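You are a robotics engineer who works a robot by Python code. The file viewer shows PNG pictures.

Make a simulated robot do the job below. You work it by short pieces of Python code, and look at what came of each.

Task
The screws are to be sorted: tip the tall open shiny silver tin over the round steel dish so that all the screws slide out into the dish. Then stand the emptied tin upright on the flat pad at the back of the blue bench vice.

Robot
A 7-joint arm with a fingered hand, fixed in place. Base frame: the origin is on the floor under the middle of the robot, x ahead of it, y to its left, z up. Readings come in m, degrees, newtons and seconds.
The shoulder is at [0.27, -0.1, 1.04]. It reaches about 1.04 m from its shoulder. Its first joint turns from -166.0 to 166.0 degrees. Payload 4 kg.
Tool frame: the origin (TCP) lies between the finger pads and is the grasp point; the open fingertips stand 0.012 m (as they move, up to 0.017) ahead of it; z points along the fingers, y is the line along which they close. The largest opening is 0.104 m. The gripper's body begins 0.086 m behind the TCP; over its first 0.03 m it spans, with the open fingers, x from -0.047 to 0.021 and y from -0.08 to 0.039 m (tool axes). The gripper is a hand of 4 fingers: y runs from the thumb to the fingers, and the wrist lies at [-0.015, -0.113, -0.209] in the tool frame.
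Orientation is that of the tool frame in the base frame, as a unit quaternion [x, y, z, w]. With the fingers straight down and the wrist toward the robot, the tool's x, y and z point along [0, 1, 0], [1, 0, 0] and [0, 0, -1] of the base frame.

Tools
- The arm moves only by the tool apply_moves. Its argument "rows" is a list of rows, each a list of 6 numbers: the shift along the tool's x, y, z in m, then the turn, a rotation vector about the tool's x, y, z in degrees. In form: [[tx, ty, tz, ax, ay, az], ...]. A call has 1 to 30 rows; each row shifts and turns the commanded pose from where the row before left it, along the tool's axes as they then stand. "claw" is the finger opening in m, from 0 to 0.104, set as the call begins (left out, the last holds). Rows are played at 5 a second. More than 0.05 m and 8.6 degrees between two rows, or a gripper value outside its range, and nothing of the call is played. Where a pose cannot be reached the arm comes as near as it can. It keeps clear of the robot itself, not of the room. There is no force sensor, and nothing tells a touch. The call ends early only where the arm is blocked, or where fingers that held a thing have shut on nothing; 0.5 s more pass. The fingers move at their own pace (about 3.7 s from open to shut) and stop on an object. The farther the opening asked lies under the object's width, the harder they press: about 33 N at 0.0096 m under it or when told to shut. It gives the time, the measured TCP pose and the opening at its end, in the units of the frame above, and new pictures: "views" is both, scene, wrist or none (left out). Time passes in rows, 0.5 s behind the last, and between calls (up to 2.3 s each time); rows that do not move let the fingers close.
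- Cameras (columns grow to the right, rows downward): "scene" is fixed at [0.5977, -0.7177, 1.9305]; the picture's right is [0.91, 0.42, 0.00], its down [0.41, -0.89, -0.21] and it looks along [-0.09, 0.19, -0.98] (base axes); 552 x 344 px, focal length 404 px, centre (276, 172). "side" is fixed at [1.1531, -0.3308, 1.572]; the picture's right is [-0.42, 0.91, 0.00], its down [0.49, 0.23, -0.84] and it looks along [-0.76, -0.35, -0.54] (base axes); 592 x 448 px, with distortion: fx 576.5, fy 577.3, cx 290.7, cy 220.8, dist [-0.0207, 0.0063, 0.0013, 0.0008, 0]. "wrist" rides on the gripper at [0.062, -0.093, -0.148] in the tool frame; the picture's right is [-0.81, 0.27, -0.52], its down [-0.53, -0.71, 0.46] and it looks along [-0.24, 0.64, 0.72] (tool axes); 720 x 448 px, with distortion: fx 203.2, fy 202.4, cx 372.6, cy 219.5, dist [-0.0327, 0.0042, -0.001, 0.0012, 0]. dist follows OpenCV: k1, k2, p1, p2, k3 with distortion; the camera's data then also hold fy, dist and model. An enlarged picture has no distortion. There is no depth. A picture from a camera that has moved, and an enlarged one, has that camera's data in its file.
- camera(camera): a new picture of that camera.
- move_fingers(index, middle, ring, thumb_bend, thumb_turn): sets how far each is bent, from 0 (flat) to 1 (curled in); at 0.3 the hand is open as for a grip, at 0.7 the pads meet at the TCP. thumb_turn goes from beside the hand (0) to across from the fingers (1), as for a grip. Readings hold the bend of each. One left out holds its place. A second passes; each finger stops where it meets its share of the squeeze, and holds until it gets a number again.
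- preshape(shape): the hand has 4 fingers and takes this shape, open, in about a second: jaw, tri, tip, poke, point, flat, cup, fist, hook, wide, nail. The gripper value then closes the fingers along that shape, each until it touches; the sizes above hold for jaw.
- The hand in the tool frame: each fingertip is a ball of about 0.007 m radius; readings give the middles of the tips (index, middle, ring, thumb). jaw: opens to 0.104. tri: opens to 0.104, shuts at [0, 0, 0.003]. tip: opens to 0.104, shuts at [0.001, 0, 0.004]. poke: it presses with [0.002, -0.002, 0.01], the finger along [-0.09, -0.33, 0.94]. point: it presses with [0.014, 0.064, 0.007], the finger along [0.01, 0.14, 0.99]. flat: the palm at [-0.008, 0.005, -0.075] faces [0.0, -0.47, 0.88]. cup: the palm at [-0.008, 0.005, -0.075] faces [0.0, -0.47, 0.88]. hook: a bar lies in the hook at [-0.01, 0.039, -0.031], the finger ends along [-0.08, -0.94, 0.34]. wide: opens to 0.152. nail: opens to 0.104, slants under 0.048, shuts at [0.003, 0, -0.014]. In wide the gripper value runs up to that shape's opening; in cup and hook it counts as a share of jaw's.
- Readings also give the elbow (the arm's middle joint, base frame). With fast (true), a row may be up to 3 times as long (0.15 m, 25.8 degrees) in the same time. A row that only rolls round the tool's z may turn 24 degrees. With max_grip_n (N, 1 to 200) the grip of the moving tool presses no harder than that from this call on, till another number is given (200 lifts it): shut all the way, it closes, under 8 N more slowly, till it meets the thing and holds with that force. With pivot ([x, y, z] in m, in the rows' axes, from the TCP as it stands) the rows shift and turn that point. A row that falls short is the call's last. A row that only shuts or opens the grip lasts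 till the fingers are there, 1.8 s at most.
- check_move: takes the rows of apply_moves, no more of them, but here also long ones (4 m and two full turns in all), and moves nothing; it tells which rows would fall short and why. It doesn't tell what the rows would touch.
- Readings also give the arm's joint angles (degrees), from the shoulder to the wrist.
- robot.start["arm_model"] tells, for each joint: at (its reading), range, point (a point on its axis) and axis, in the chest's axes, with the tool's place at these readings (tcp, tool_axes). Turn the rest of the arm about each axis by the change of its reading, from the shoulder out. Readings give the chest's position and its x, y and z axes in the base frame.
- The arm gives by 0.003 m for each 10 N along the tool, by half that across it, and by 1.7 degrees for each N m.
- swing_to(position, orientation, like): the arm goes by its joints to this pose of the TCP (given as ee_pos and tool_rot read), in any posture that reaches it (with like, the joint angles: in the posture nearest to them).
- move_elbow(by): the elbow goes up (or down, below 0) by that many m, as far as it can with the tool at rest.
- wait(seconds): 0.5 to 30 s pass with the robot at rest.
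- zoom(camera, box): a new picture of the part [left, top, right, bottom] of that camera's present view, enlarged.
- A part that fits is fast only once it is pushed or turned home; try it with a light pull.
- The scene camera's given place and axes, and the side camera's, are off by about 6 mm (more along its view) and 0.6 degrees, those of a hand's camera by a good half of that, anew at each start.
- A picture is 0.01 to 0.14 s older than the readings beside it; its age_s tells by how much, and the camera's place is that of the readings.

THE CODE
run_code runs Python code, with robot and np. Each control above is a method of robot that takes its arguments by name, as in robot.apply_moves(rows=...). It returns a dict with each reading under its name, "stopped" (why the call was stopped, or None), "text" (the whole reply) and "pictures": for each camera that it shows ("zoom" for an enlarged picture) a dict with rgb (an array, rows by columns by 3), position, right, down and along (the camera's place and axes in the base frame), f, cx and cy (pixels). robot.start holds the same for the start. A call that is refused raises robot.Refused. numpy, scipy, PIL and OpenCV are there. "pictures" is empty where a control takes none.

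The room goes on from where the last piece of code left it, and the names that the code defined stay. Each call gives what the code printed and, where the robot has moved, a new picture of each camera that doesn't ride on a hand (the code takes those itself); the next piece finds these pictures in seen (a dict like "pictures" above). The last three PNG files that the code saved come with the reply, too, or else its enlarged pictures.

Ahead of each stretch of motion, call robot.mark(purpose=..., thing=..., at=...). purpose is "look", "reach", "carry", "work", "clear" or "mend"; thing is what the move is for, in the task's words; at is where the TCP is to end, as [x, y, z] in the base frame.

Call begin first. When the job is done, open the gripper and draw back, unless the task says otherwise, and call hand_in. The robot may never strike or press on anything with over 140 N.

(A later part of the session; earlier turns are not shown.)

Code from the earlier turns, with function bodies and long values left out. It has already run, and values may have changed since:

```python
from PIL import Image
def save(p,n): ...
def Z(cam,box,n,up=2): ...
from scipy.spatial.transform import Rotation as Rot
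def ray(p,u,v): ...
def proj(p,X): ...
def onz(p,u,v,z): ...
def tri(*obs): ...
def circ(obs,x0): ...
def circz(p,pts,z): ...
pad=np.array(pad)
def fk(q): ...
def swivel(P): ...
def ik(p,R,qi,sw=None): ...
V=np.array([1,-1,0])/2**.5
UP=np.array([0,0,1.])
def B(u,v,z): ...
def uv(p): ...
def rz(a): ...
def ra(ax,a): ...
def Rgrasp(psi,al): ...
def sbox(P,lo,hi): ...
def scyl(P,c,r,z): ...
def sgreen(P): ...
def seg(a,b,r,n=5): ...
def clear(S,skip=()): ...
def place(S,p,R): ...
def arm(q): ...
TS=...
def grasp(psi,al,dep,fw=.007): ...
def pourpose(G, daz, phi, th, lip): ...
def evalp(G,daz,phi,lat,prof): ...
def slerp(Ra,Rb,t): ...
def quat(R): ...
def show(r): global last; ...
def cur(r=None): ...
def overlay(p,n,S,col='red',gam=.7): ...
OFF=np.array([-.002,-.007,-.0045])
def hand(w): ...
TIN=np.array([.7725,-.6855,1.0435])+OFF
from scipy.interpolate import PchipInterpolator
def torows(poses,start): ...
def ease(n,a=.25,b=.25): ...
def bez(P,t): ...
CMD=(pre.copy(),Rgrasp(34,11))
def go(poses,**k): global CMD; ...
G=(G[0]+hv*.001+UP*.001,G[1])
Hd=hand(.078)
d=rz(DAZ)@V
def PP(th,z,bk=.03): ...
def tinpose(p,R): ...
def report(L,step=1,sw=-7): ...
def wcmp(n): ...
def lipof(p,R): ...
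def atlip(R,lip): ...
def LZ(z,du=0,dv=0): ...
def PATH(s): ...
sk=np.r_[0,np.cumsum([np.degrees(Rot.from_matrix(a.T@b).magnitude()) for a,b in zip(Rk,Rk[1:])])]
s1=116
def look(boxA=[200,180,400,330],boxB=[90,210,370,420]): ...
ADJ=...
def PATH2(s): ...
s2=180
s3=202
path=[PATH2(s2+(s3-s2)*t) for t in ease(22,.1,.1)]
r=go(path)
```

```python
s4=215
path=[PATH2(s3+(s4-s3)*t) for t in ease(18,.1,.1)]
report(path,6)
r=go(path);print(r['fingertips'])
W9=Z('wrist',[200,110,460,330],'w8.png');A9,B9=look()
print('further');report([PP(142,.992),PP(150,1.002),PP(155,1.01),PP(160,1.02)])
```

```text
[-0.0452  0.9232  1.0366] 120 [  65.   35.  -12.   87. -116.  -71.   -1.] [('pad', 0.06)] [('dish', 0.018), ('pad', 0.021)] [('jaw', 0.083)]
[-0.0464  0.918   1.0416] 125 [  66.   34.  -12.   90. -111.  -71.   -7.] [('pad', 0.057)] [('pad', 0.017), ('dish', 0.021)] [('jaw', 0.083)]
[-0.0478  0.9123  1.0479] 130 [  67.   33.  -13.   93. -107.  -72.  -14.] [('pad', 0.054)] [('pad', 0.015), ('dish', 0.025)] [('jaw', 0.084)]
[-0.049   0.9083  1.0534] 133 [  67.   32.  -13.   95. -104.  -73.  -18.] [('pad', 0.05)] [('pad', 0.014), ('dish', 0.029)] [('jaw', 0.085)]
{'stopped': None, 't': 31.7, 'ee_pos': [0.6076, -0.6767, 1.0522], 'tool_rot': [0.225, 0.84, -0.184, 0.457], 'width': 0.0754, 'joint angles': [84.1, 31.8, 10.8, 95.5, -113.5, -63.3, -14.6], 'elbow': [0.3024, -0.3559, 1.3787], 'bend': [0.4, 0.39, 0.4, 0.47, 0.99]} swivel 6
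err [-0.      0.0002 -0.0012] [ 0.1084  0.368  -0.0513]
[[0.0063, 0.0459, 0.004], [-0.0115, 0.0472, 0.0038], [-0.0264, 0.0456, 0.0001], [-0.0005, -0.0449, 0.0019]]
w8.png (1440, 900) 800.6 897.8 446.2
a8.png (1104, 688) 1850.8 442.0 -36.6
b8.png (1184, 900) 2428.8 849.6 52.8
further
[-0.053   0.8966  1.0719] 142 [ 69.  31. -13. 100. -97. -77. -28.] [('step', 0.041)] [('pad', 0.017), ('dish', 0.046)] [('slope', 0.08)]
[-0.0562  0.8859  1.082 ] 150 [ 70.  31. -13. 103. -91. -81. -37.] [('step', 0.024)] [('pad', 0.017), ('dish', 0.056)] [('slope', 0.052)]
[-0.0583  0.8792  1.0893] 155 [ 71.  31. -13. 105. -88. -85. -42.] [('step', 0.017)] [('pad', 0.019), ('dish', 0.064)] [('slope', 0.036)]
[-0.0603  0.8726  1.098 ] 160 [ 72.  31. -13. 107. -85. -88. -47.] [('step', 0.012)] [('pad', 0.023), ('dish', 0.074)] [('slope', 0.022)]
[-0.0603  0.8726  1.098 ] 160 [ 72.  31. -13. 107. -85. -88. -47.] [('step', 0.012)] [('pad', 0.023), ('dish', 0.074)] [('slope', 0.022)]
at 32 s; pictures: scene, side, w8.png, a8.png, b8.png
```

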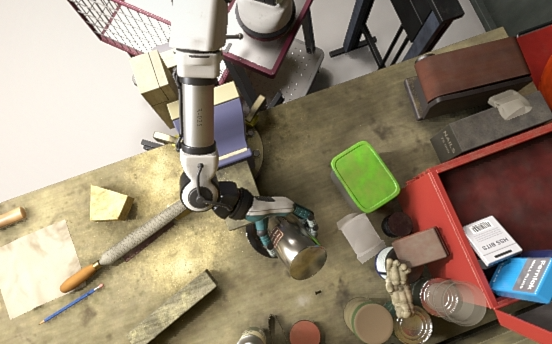

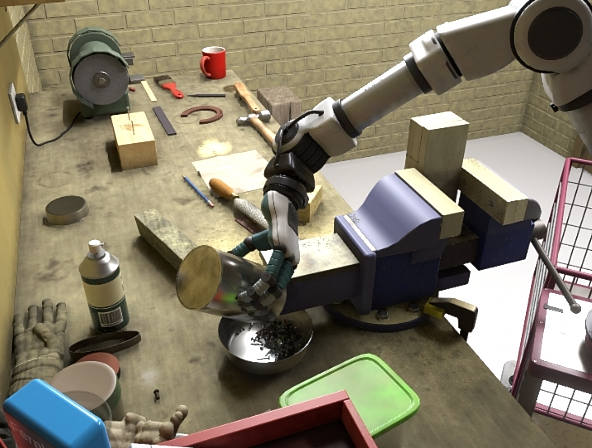

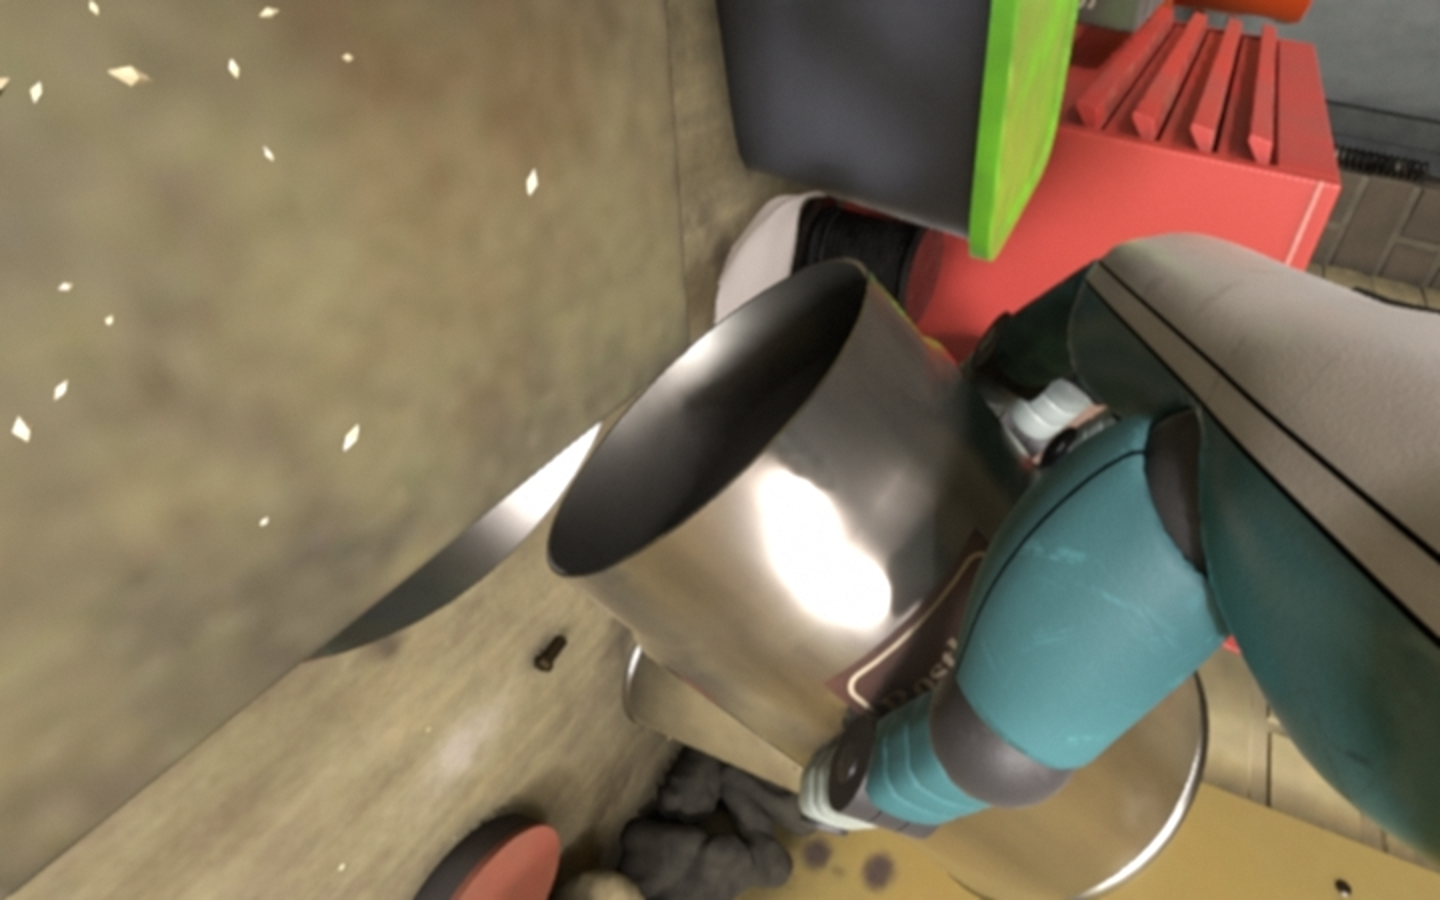

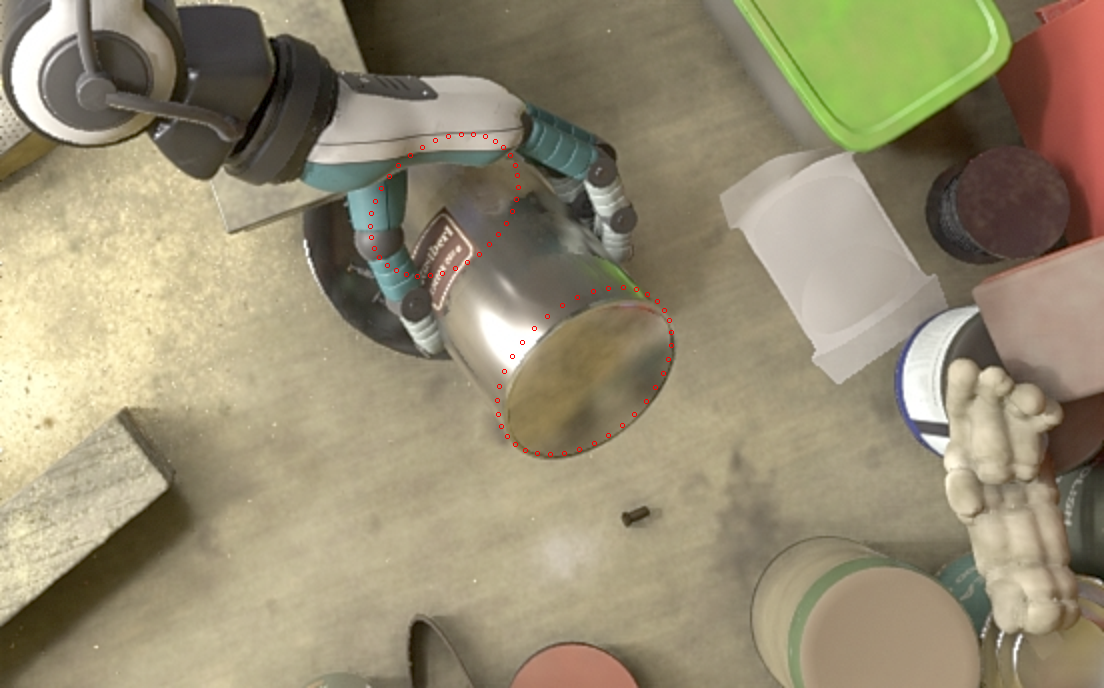

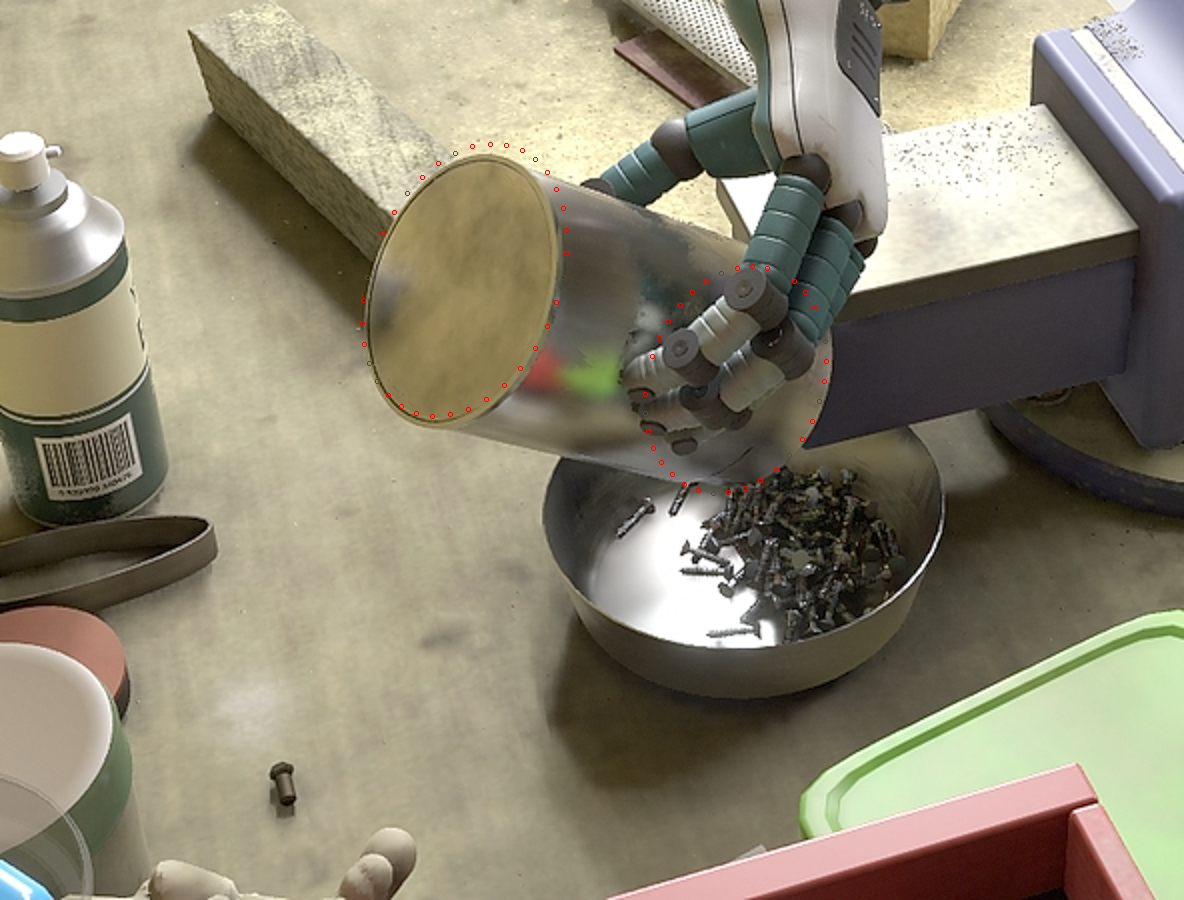

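```python
Dz0=Z('side',[205,290,325,380],'d0.png')
pa,Ra=CMD;pb,Rb=PP(147,.998,.034)
path=[(pa+(pb-pa)*t,slerp(Ra,Rb,t)) for t in ease(8,.2,.2)]+[(pb,Rb)]*2
report(path,2,8)
r=go(path);print(r['fingertips'])
Dz1=Z('side',[205,290,325,380],'d1.png');W9=wcmp('w8.png')
```

```text
d0.png (1184, 900) 5679.6 846.2 -673.6
[-0.0492  0.9076  1.0546] 134 [  87.   32.   15.   95. -114.  -62.  -15.] [('pad', 0.049)] [('pad', 0.014), ('dish', 0.03)] [('jaw', 0.07)]
[-0.0507  0.9033  1.062 ] 138 [  88.   32.   15.   98. -110.  -63.  -20.] [('pad', 0.044)] [('pad', 0.015), ('dish', 0.036)] [('jaw', 0.071)]
[-0.0522  0.8988  1.0696] 142 [  89.   31.   15.  100. -106.  -65.  -26.] [('pad', 0.039)] [('pad', 0.016), ('dish', 0.043)] [('jaw', 0.071)]
[-0.0536  0.8944  1.077 ] 146 [  91.   31.   15.  101. -102.  -67.  -31.] [('pad', 0.034)] [('pad', 0.018), ('dish', 0.05)] [('slope', 0.067)]
[-0.0538  0.8937  1.0781] 147 [  91.   31.   15.  102. -102.  -67.  -32.] [('pad', 0.033)] [('pad', 0.019), ('dish', 0.052)] [('slope', 0.065)]
[-0.0538  0.8937  1.0781] 147 [  91.   31.   15.  102. -102.  -67.  -32.] [('pad', 0.033)] [('pad', 0.019), ('dish', 0.052)] [('slope', 0.065)]
{'stopped': None, 't': 33.7, 'ee_pos': [0.5939, -0.67, 1.0776], 'tool_rot': [0.219, 0.771, -0.207, 0.561], 'width': 0.0754, 'joint angles': [90.5, 30.9, 14.5, 102.1, -101.4, -67.7, -32.6], 'elbow': [0.2821, -0.3501, 1.3849], 'bend': [0.4, 0.39, 0.4, 0.47, 0.99]} swivel 8
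err [ 0.      0.     -0.0005] [ 0.0247 -0.1982 -0.1224]
[[0.0063, 0.0459, 0.004], [-0.0115, 0.0472, 0.0038], [-0.0264, 0.0456, 0.0001], [-0.0005, -0.0449, 0.0019]]
d1.png (1184, 900) 5679.6 846.2 -673.6
w8.png (1440, 900) 803.4 649.0 239.4
at 34 s; pictures: scene, side, d0.png, d1.png, w8.png
```

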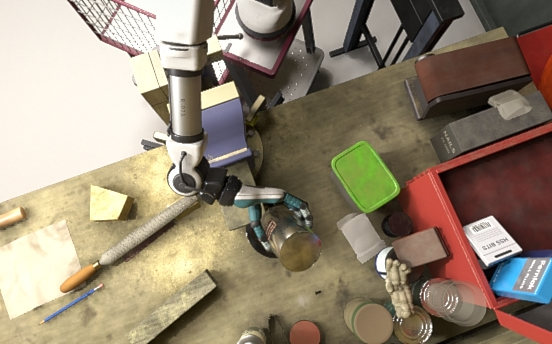

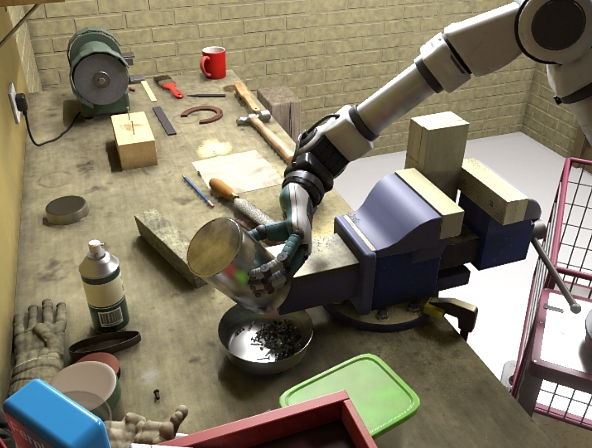

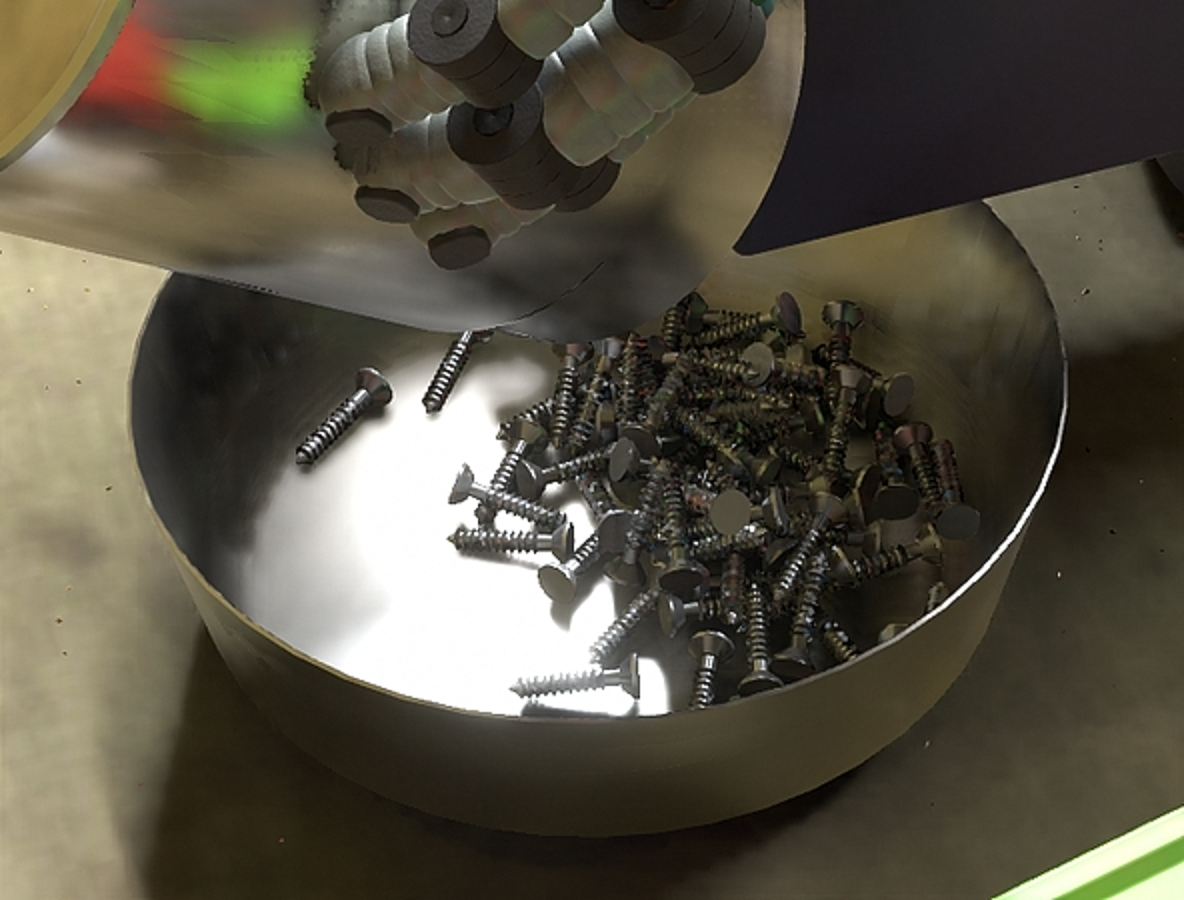

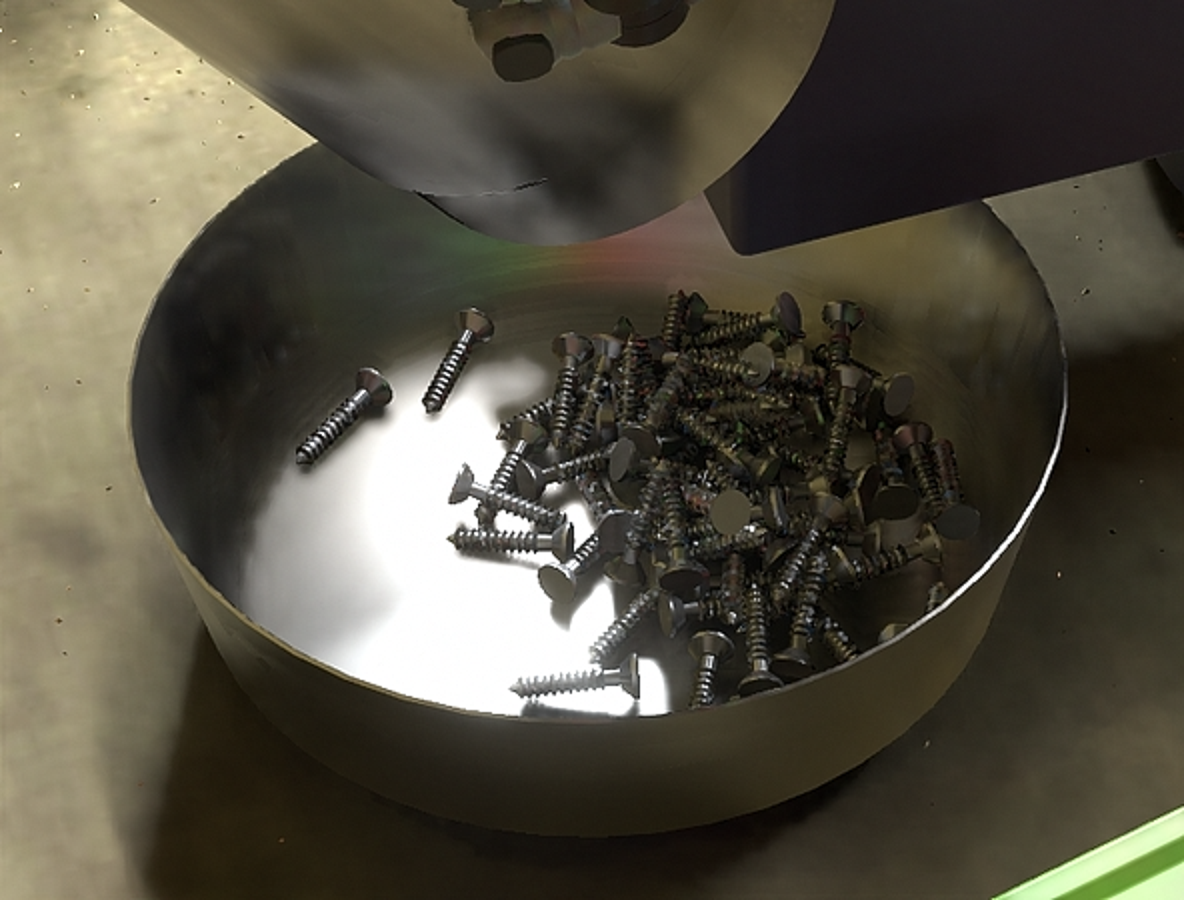

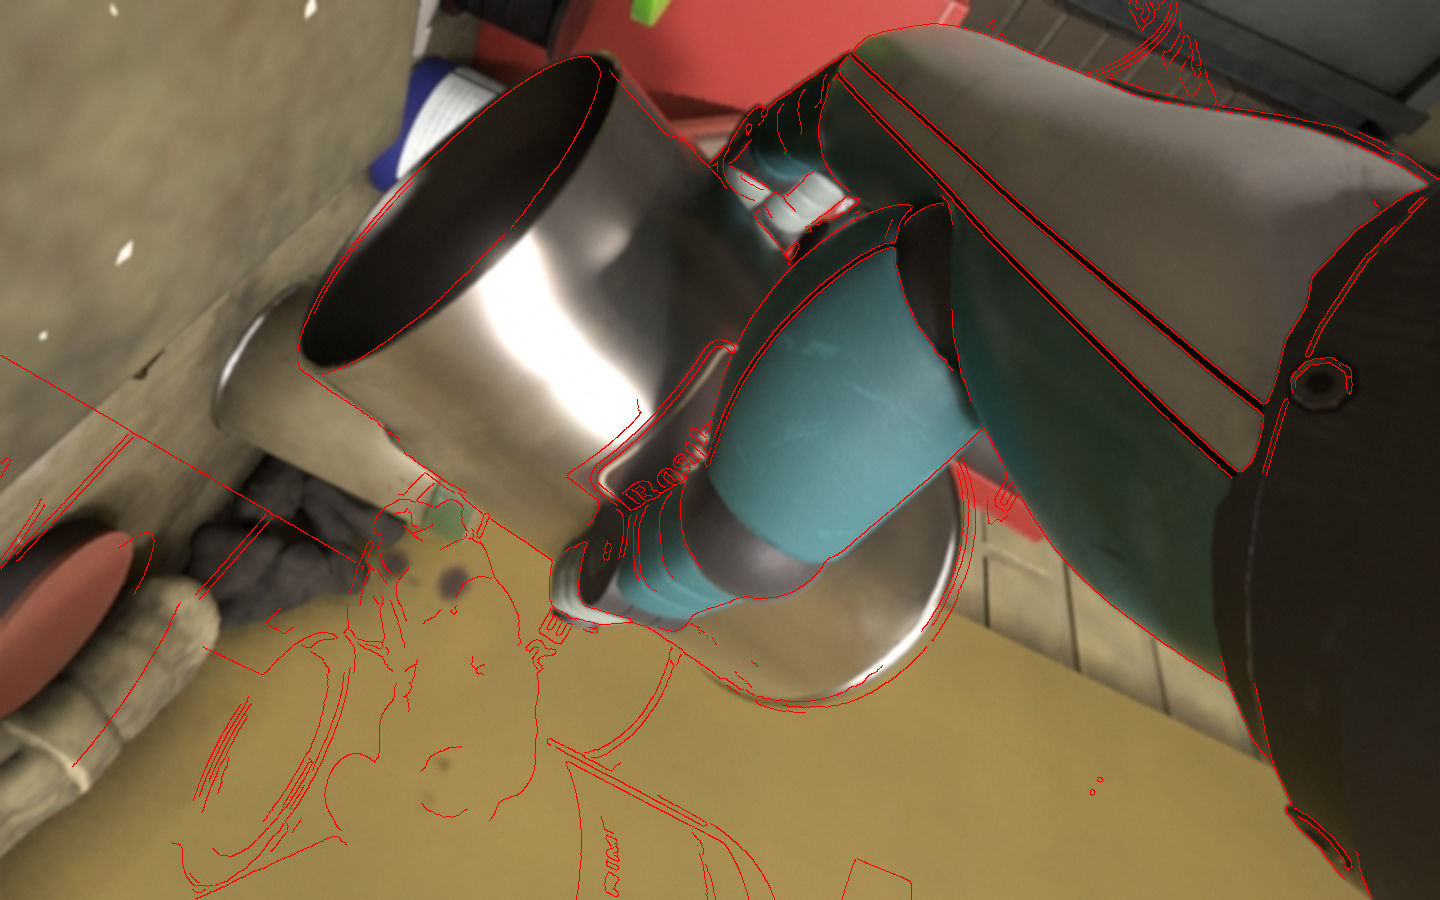

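```python
padc=uv(pad);print(padc)
PADP=B(padc[:,0].mean(),.772,pad[:,2].mean())+OFF;print(PADP)
# tin in the tool frame, with the settled pitch
Rs=ra([0,1,0],3.3);TC=Rs@G[1].T@(TIN-G[0]);TR=Rs@G[1].T
def tinpose(p,R):return p+R@TC,R@TR
HT=.137
def placepose(psi,dz):
    Rt=rz(psi-33.5);R=Rt@TR.T;return PADP+UP*(HT+dz)-R@TC,R
qn=np.array(last['joint angles'])
for psi in (-10,-20,-30,-40,-50,-60):
    p,R=placepose(psi,0);q,e=ik(p,R,np.array([45,20,0,120,60,-60,60.]),0);h=rz(psi)@V
    print(psi,q.round(),clear(place(hand(.104),p,R))[:2],clear(arm(q))[:1],'back',clear(place(hand(.104),p-h*.055+UP*.04,R))[:2])
PSI=-35
ph,Rh=placepose(PSI,.035);qh,e=ik(ph,Rh,np.array([45,20,0,120,60,-60,60.]),0);print(qn,qh)
for t in np.linspace(0,1,13):
    q=qn+(qh-qn)*t;p,R,P=fk(q);c,Rt=tinpose(p,R)
    print(uv(p),round(np.degrees(np.arccos(min(1,Rt[2,2])))),clear(place(Hd,p,R))[:1],clear(place(TS,c,Rt))[:1])
print('slerp',np.degrees(Rot.from_matrix(CMD[1].T@Rh).magnitude()))
report([(bez([CMD[0],B(-.04,.95,1.17),B(-.08,.85,1.2),ph],t),slerp(CMD[1],Rh,t)) for t in np.linspace(0,1,15)],1,4)
```

```text
[[-0.1602  0.8339  1.0238]
 [-0.0712  0.8344  1.0236]
 [-0.0702  0.6971  1.024 ]
 [-0.16    0.696   1.0231]]
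[ 0.4623 -0.6345  1.0191]
-10 [ 61.  11.  -0. 139.  43. -50.  57.] [('jaw', 0.002), ('slope', 0.01)] [('jaw', 0.036)] back [('jaw', 0.012), ('slope', 0.029)]
-20 [ 55.  13.  -0. 135.  61. -56.  50.] [('slope', 0.015), ('step', 0.018)] [('jaw', 0.063)] back [('jaw', 0.013), ('slope', 0.027)]
-30 [ 51.  16.  -0. 131.  75. -62.  44.] [('step', 0.016), ('slope', 0.021)] [('jaw', 0.09)] back [('jaw', 0.017), ('slope', 0.027)]
-40 [ 48.  19.  -0. 125.  88. -69.  41.] [('step', 0.016), ('slope', 0.028)] [('green', 0.095)] back [('jaw', 0.025), ('slope', 0.028)]
-50 [ 46.  23.   0. 118.  98. -76.  38.] [('step', 0.016), ('pad', 0.035)] [('green', 0.081)] back [('slope', 0.029), ('jaw', 0.038)]
-60 [ 46.  27.   0. 111. 106. -84.  36.] [('step', 0.015), ('pad', 0.035)] [('green', 0.078)] back [('slope', 0.034), ('jaw', 0.046)]
[  90.5   30.9   14.5  102.1 -101.4  -67.7  -32.6] [ 49.246   13.6255  -0.0281 126.2887  84.2855 -65.0958  36.4757]
[-0.0535  0.891   1.0794] 144 [('step', 0.031)] [('pad', 0.019)]
[-0.0391  0.9172  1.1135] 144 [('pad', 0.039)] [('pad', 0.051)]
[-0.0328  0.9376  1.145 ] 138 [('pad', 0.051)] [('pad', 0.089)]
[-0.0337  0.9516  1.1724] 127 [('pad', 0.07)] [('sand', 0.12)]
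[-0.0408  0.9591  1.1945] 115 [('slope', 0.075)] [('sand', 0.135)]
[-0.0526  0.9596  1.2104] 100 [('slope', 0.075)] [('spray', 0.148)]
[-0.0676  0.9531  1.2191] 86 [('slope', 0.075)] [('spray', 0.144)]
[-0.084   0.9394  1.2203] 71 [('slope', 0.079)] [('spray', 0.142)]
[-0.1     0.9186  1.214 ] 56 [('jaw', 0.083)] [('pad', 0.136)]
[-0.1134  0.8909  1.2003] 41 [('jaw', 0.089)] [('pad', 0.107)]
[-0.1225  0.857   1.1799] 27 [('jaw', 0.093)] [('pad', 0.08)]
[-0.1252  0.8173  1.1541] 13 [('jaw', 0.089)] [('pad', 0.056)]
[-0.12    0.7731  1.1241] 0 [('slope', 0.045)] [('step', 0.032)]
slerp 162.48056541592055
[-0.0538  0.8937  1.0781] 144 [ 85.  31.   8. 102. -99. -70. -33.] [('pad', 0.033)] [('pad', 0.02), ('dish', 0.052)] [('slope', 0.065)]
[-0.0517  0.9034  1.0969] 137 [  83.   28.    8.   97. -110.  -66.  -27.] [('step', 0.079)] [('pad', 0.046), ('dish', 0.072)] [('jaw', 0.082)]
[-0.051   0.9088  1.1136] 129 [  81.   26.    8.   92. -122.  -63.  -21.] [('pad', 0.092)] [('pad', 0.046), ('dish', 0.091)] [('jaw', 0.088)]
[-0.0518  0.9101  1.1282] 119 [  79.   25.    9.   88. -135.  -62.  -16.] [('pad', 0.101)] [('pad', 0.053), ('dish', 0.111)] [('jaw', 0.094)]
[-0.0539  0.9079  1.1407] 109 [  76.   23.    9.   85. -147.  -61.  -11.] [('pad', 0.102)] [('pad', 0.068), ('dish', 0.131)] [('jaw', 0.099)]
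[-0.0572  0.9024  1.1509] 99 [  73.   22.    9.   83. -160.  -61.   -8.] [('pad', 0.101)] [('pad', 0.084), ('sand', 0.141)] [('jaw', 0.104)]
[-0.0615  0.8941  1.1587] 88 [  58.   20.   -8.   83. -164.  -62.  -10.] [('pad', 0.1)] [('pad', 0.099), ('green', 0.151)] [('jaw', 0.115)]
[-0.0667  0.8833  1.164 ] 78 [  36.   21.  -34.   85. -164.  -62.  -17.] [('pad', 0.101)] [('pad', 0.107), ('green', 0.154)] [('jaw', 0.126)]
[-0.0728  0.8706  1.1668] 67 [  18.   25.  -57.   88. -164.  -60.  -24.] [('pad', 0.1)] [('pad', 0.099), ('dish', 0.151)] [('jaw', 0.137)]
[-0.0796  0.8562  1.1669] 56 [   5.   30.  -73.   92. -164.  -56.  -30.] [('pad', 0.095)] [('pad', 0.08), ('dish', 0.143)] [('jaw', 0.144)]
[-0.087   0.8405  1.1643] 45 [  -3.   36.  -84.   98. -164.  -49.  -37.] [('pad', 0.092)] [('pad', 0.064), ('step', 0.129)] [('jaw', 0.145)]
[-0.0948  0.8239  1.1588] 33 [  -8.   43.  -91.  105. -164.  -41.  -43.] [('pad', 0.088)] [('pad', 0.056), ('step', 0.104)] [('jaw', 0.145)]
[-0.103   0.8069  1.1503] 22 [ -11.   49.  -95.  112. -164.  -31.  -47.] [('step', 0.078)] [('pad', 0.049), ('step', 0.08)] [('jaw', 0.145)]
[-0.1115  0.7898  1.1388] 11 [ -13.   56.  -97.  119. -164.  -20.  -51.] [('step', 0.064)] [('pad', 0.042), ('step', 0.056)] [('jaw', 0.145)]
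[-0.12    0.7731  1.1241] 0 [ -13.   63.  -96.  127. -164.   -7.  -52.] [('slope', 0.045)] [('step', 0.032), ('pad', 0.035)] [('jaw', 0.115)]
[-0.12    0.7731  1.1241] 0 [ -13.   63.  -96.  127. -164.   -7.  -52.] [('slope', 0.045)] [('step', 0.032), ('pad', 0.035)] [('jaw', 0.115)]
at 34 s; pictures: none, as the robot has not moved
```

```python
PADP=B(padc[:,0].mean(),.775,pad[:,2].mean())+OFF
ph,Rh=placepose(PSI,.03);qh,e=ik(ph,Rh,qh,0)
pa,Ra=CMD;pf,Rf,_=fk(qn);dp=pa-pf;dR=Ra@Rf.T
def JP(t):
    p,R,_=fk(qn+(qh-qn)*t);return p+dp*(1-t)-UP*.025*np.sin(np.pi*t)**2,slerp(dR,np.eye(3),t)@R
tt=np.linspace(0,1,101);LL=[JP(t) for t in tt]
arc=np.r_[0,np.cumsum([np.degrees(Rot.from_matrix(a[1].T@b[1]).magnitude()) for a,b in zip(LL,LL[1:])])];print(arc[-1])
path=[JP(np.interp(s*arc[-1],arc,tt)) for s in ease(30,.11,.15)]
rows=np.array(torows(path,CMD));print(np.linalg.norm(rows[:,3:],axis=1).max(),np.linalg.norm(rows[:,:3],axis=1).max())
report(path,3,4)
ck=robot.check_move(rows=rows.tolist())['text'];print(ck)
if np.linalg.norm(rows[:,3:],axis=1).max()<8.55 and 'every row is in reach' in ck:
    robot.mark(purpose='carry',thing='emptied tin to the flat pad of the vice',at=placepose(PSI,0)[0].tolist())
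    r=go(path);print(r['fingertips'])
    W9=wcmp('w8.png');A9,B9=look([170,145,330,260],[220,130,430,330])
```

```text
202.4889752833979
7.745828850204079 0.02241422380290499
[-0.0525  0.8957  1.0806] 144 [ 85.  31.   8. 102. -98. -70. -32.] [('pad', 0.033)] [('pad', 0.022), ('dish', 0.054)] [('slope', 0.065)]
[-0.0385  0.9221  1.1129] 144 [ 83.  29.   8. 104. -83. -69. -26.] [('pad', 0.037)] [('pad', 0.054), ('dish', 0.086)] [('slope', 0.068)]
[-0.0327  0.9476  1.147 ] 133 [ 79.  28.   8. 107. -62. -69. -18.] [('pad', 0.047)] [('pad', 0.101), ('sand', 0.117)] [('slope', 0.066)]
[-0.0396  0.961   1.1704] 116 [ 76.  27.   9. 110. -41. -69. -11.] [('step', 0.06)] [('sand', 0.124), ('glove', 0.124)] [('step', 0.06)]
[-0.0559  0.9616  1.1848] 97 [ 73.  26.   9. 113. -20. -69.  -4.] [('step', 0.055)] [('spray', 0.125), ('glove', 0.145)] [('step', 0.055)]
[-0.0773  0.9489  1.1915] 77 [ 70.  24.   9. 116.   0. -70.   4.] [('slope', 0.058)] [('spray', 0.121), ('pad', 0.151)] [('slope', 0.057)]
[-0.0993  0.9227  1.1901] 56 [ 68.  22.  10. 119.  21. -69.  13.] [('slope', 0.07)] [('pad', 0.118), ('spray', 0.126)] [('slope', 0.069)]
[-0.1169  0.8836  1.1784] 36 [ 66.  20.  12. 121.  42. -69.  21.] [('jaw', 0.085)] [('pad', 0.084), ('spray', 0.149)] [('jaw', 0.086)]
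[-0.125   0.8324  1.1538] 17 [ 64.  17.  13. 124.  63. -69.  28.] [('jaw', 0.088)] [('pad', 0.055), ('step', 0.095)] [('jaw', 0.102)]
[-0.1218  0.7856  1.1254] 3 [ 63.  15.  15. 126.  80. -69.  35.] [('slope', 0.054)] [('pad', 0.034), ('step', 0.044)] [('jaw', 0.114)]
[-0.12    0.7761  1.1191] 0 [ 62.  15.  15. 126.  83. -69.  37.] [('slope', 0.043)] [('pad', 0.03), ('step', 0.034)] [('jaw', 0.116)]
every row is in reach
fingertips at the last pose, as now bent (base frame): [[0.419, -0.647, 1.123], [0.417, -0.641, 1.107], [0.417, -0.632, 1.093], [0.508, -0.628, 1.118]]
{'stopped': None, 't': 40.0, 'ee_pos': [0.4634, -0.6322, 1.1186], 'tool_rot': [0.624, -0.525, 0.442, 0.373], 'width': 0.0725, 'joint angles': [97.8, 23.2, 57.5, 126.7, 77.4, -84.2, 34.3], 'elbow': [0.2812, -0.2888, 1.4185], 'bend': [0.4, 0.4, 0.41, 0.47, 0.99]} swivel 20
err [-0.0005  0.0015 -0.0005] [-0.0042  0.081  -0.208 ]
[[0.0062, 0.045, 0.004], [-0.0115, 0.0472, 0.0038], [-0.0277, 0.0451, 0.0011], [0.0004, -0.0457, 0.0032]]
w8.png (1440, 900) 803.4 649.0 239.4
a8.png (1104, 688) 2414.0 707.6 161.6
b8.png (1184, 900) 2597.6 437.0 409.2
at 40 s; pictures: scene, side, w8.png, a8.png, b8.png
```

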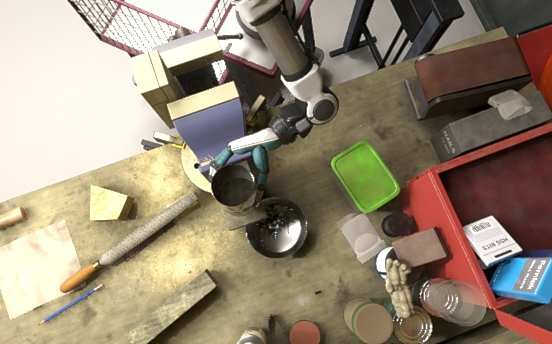

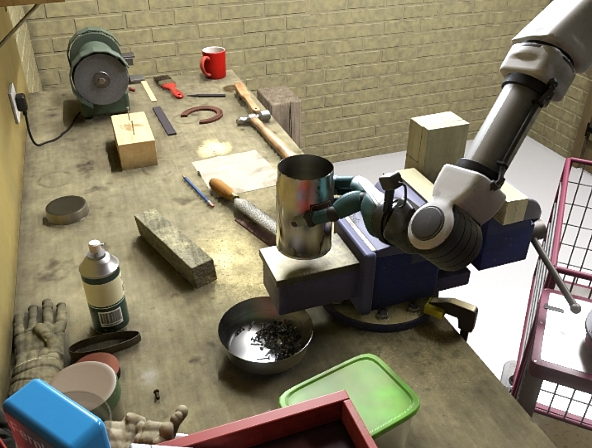

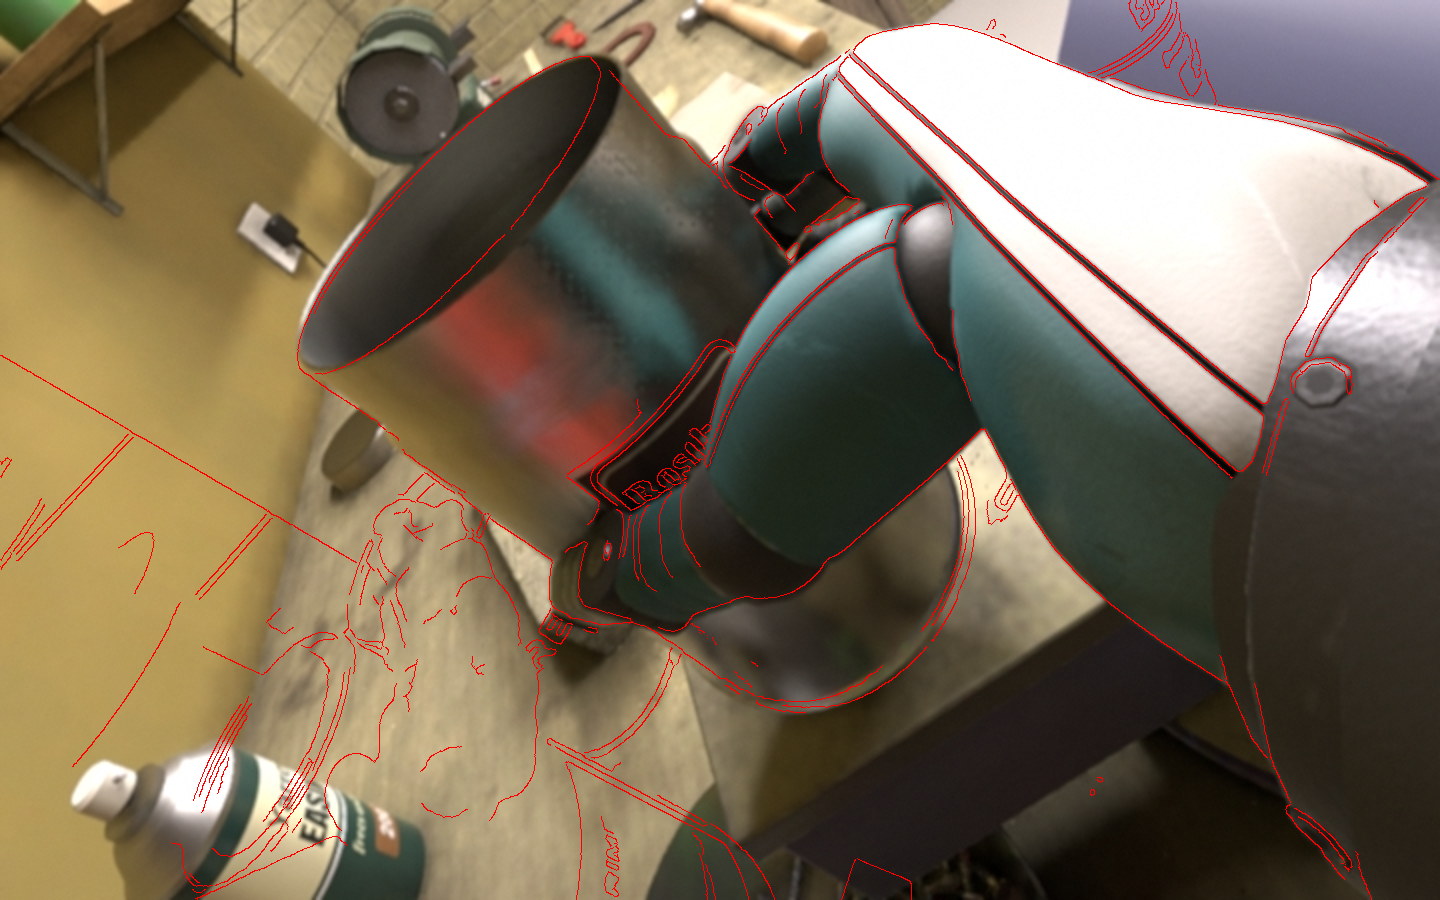

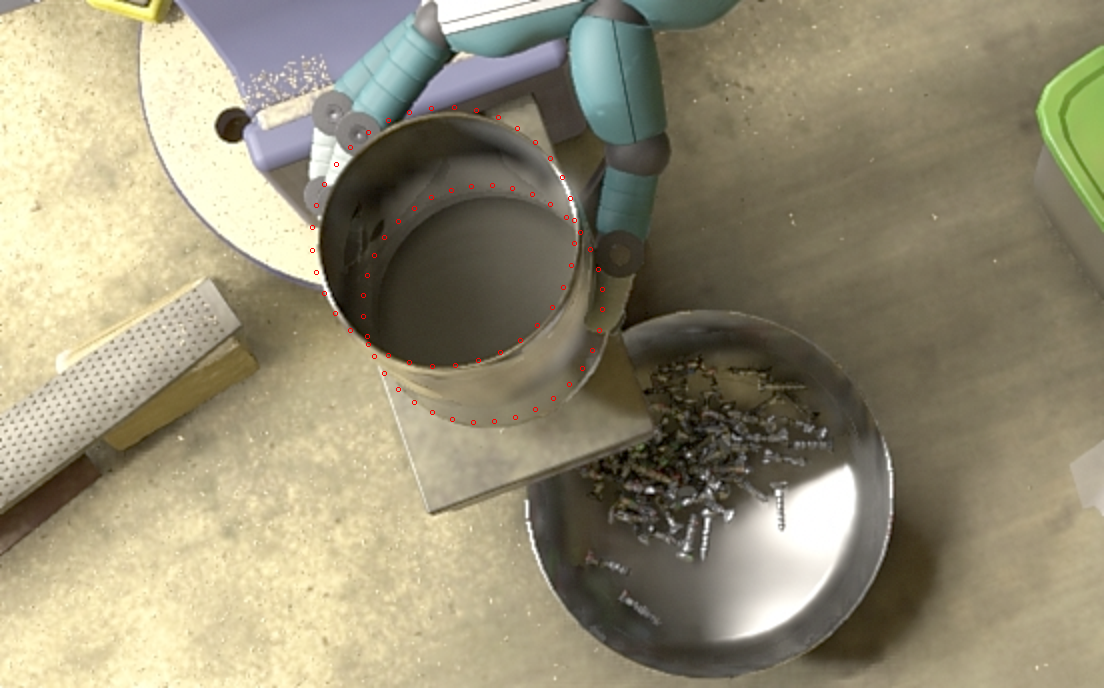

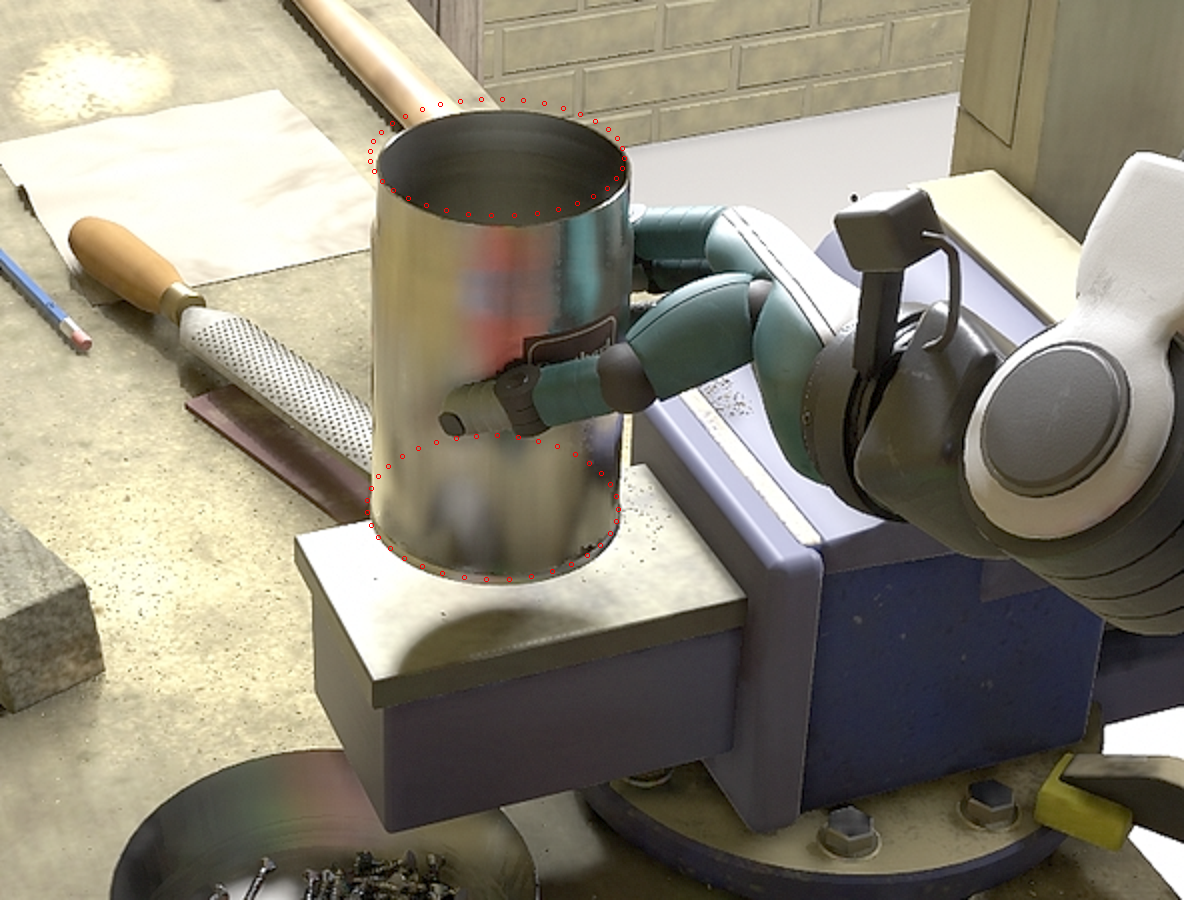

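```python
A10=Z('scene',[195,160,287,232],'a10.png');B10=Z('side',[250,145,370,290],'b10.png')
for p,n in((A10,'a10.png'),(B10,'b10.png')):Image.fromarray((255*(p['rgb']/255.)**.7).astype(np.uint8)).save(n)
rimA=[(319,245),(581,237),(450,112),(445,368),(358,150),(545,150),(540,332),(355,332)]
rimB=[(377,172),(629,163),(503,110),(505,226),(420,124),(590,122),(415,210),(592,208)]
print('rim',uv([*circ([(A9,rimA),(B9,rimB)],[.46,-.63,1.18,.04])[0][:3]]),circ([(A9,rimA),(B9,rimB)],[.46,-.63,1.18,.04]))
baseA=[(485,428),(430,413),(398,388),(555,402),(590,366),(605,330)]
baseB=[(500,584),(440,577),(392,554),(372,522),(560,573),(602,549),(620,515)]
x,e=circ([(A9,baseA),(B9,baseB)],[.46,-.63,1.05,.044]);print('base',uv(x[:3]),x,e)
for z in (1.046,1.05,1.054,1.058):
    a=circz(A9,baseA,z)[0];b=circz(B9,baseB,z)[0];print(z,uv(a),uv(b))
```

```text
a10.png (1104, 688) 3855.8 886.4 114.6
b10.png (1184, 900) 3583.8 471.8 470.8
rim [-0.1129  0.7735  1.1873] (array([ 0.4671, -0.6268,  1.1873,  0.0409]), np.float64(0.002797161316011071))
base [-0.1136  0.774   1.0528] [ 0.4669 -0.6276  1.0528  0.0447] 0.0017654274804612125
1.046 [-0.1141  0.7741  0.0444] [-0.1213  0.7704  0.0442]
1.05 [-0.1139  0.7748  0.0441] [-0.116   0.7725  0.0439]
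1.054 [-0.1138  0.7755  0.0439] [-0.1106  0.7746  0.0435]
1.058 [-0.1137  0.7762  0.0437] [-0.1053  0.7767  0.0432]
at 40 s; pictures: a10.png, b10.png
```

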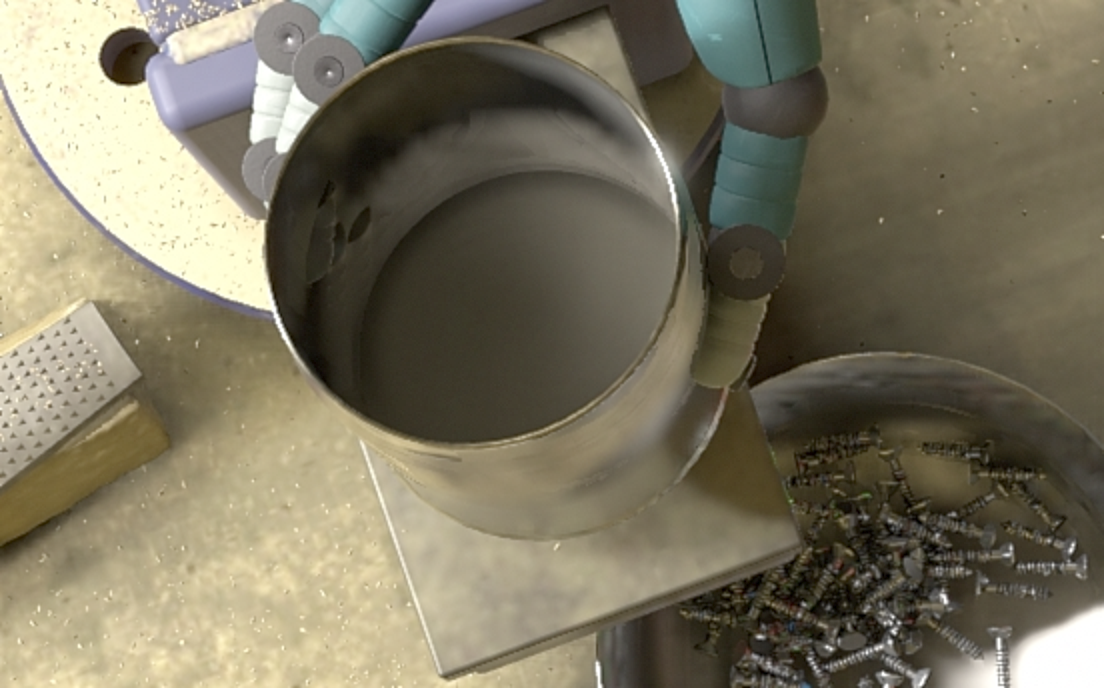

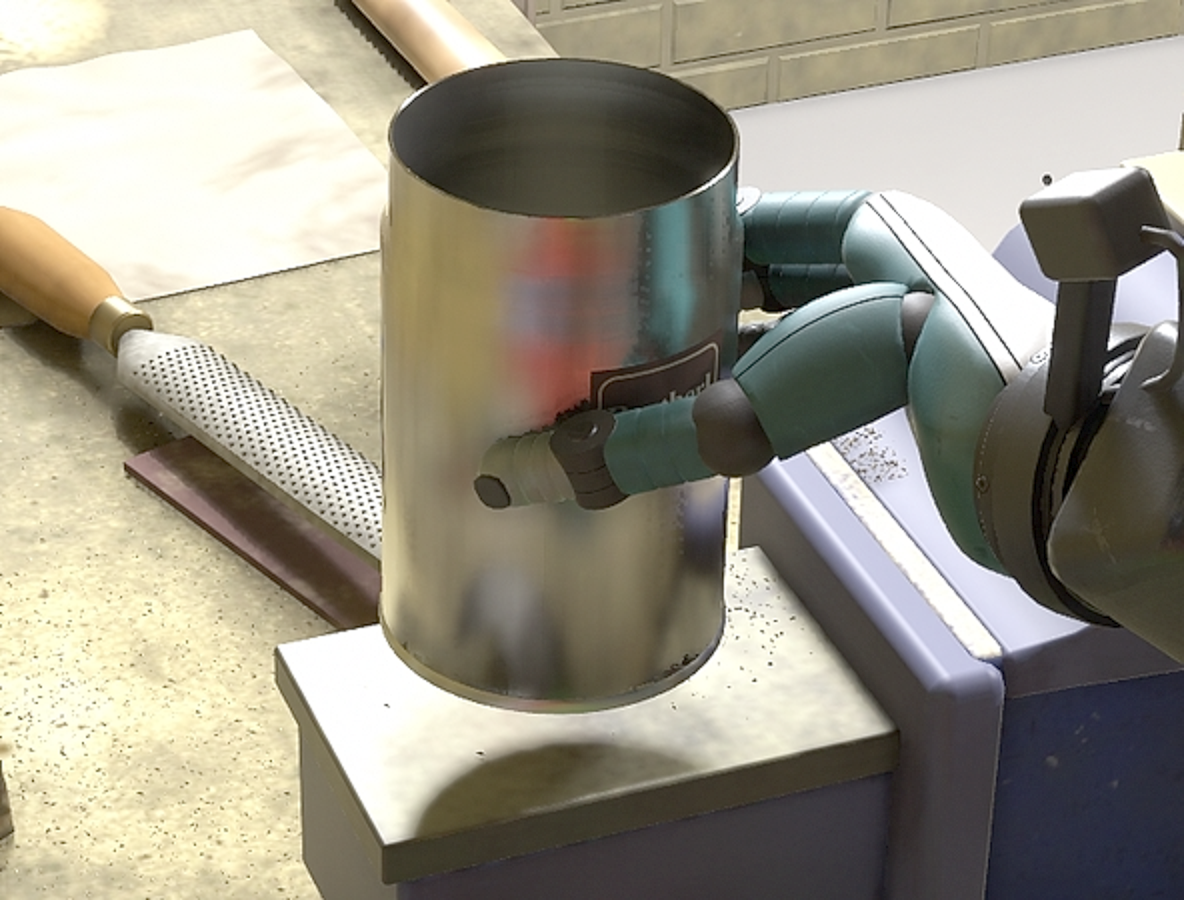

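```python
pa,Ra=CMD;pb=pa+B(-.0017,0,-.029)
path=[(pa+(pb-pa)*t,Ra) for t in ease(8,.2,.6)]
print(clear(place(Hd,pb,Ra)))
robot.mark(purpose='carry',thing='emptied tin to the flat pad of the vice',at=pb.tolist())
r=go(path);print(r['fingertips'])
WREF=W9;W11=wcmp('w8.png')
A11=Z('scene',[195,160,287,232],'a10.png');B11=Z('side',[250,160,370,305],'b10.png')
S=place(TS[-36:],B(-.1154,.7745,1.0236+HT),np.eye(3));overlay(A11,'a10.png',S);overlay(B11,'b10.png',S)
```

```text
[('step', 0.018), ('slope', 0.027), ('pad', 0.036)]
{'stopped': None, 't': 41.9, 'ee_pos': [0.4621, -0.6348, 1.09], 'tool_rot': [0.626, -0.525, 0.441, 0.373], 'width': 0.0725, 'joint angles': [96.2, 27.3, 56.0, 127.9, 74.7, -87.0, 37.7], 'elbow': [0.279, -0.3135, 1.4071], 'bend': [0.4, 0.4, 0.41, 0.47, 0.99]} swivel 23
err [-0.0006  0.0001 -0.0001] [ 0.141   0.254  -0.1303]
[[0.0062, 0.045, 0.004], [-0.0104, 0.0451, 0.004], [-0.0272, 0.0454, 0.0006], [0.0004, -0.0457, 0.0032]]
w8.png (1440, 900) 803.4 649.0 239.4
a10.png (1104, 688) 3855.8 886.4 114.6
b10.png (1184, 900) 3586.0 471.8 377.6
at 42 s; pictures: scene, side, w8.png, a10.png, b10.png
```

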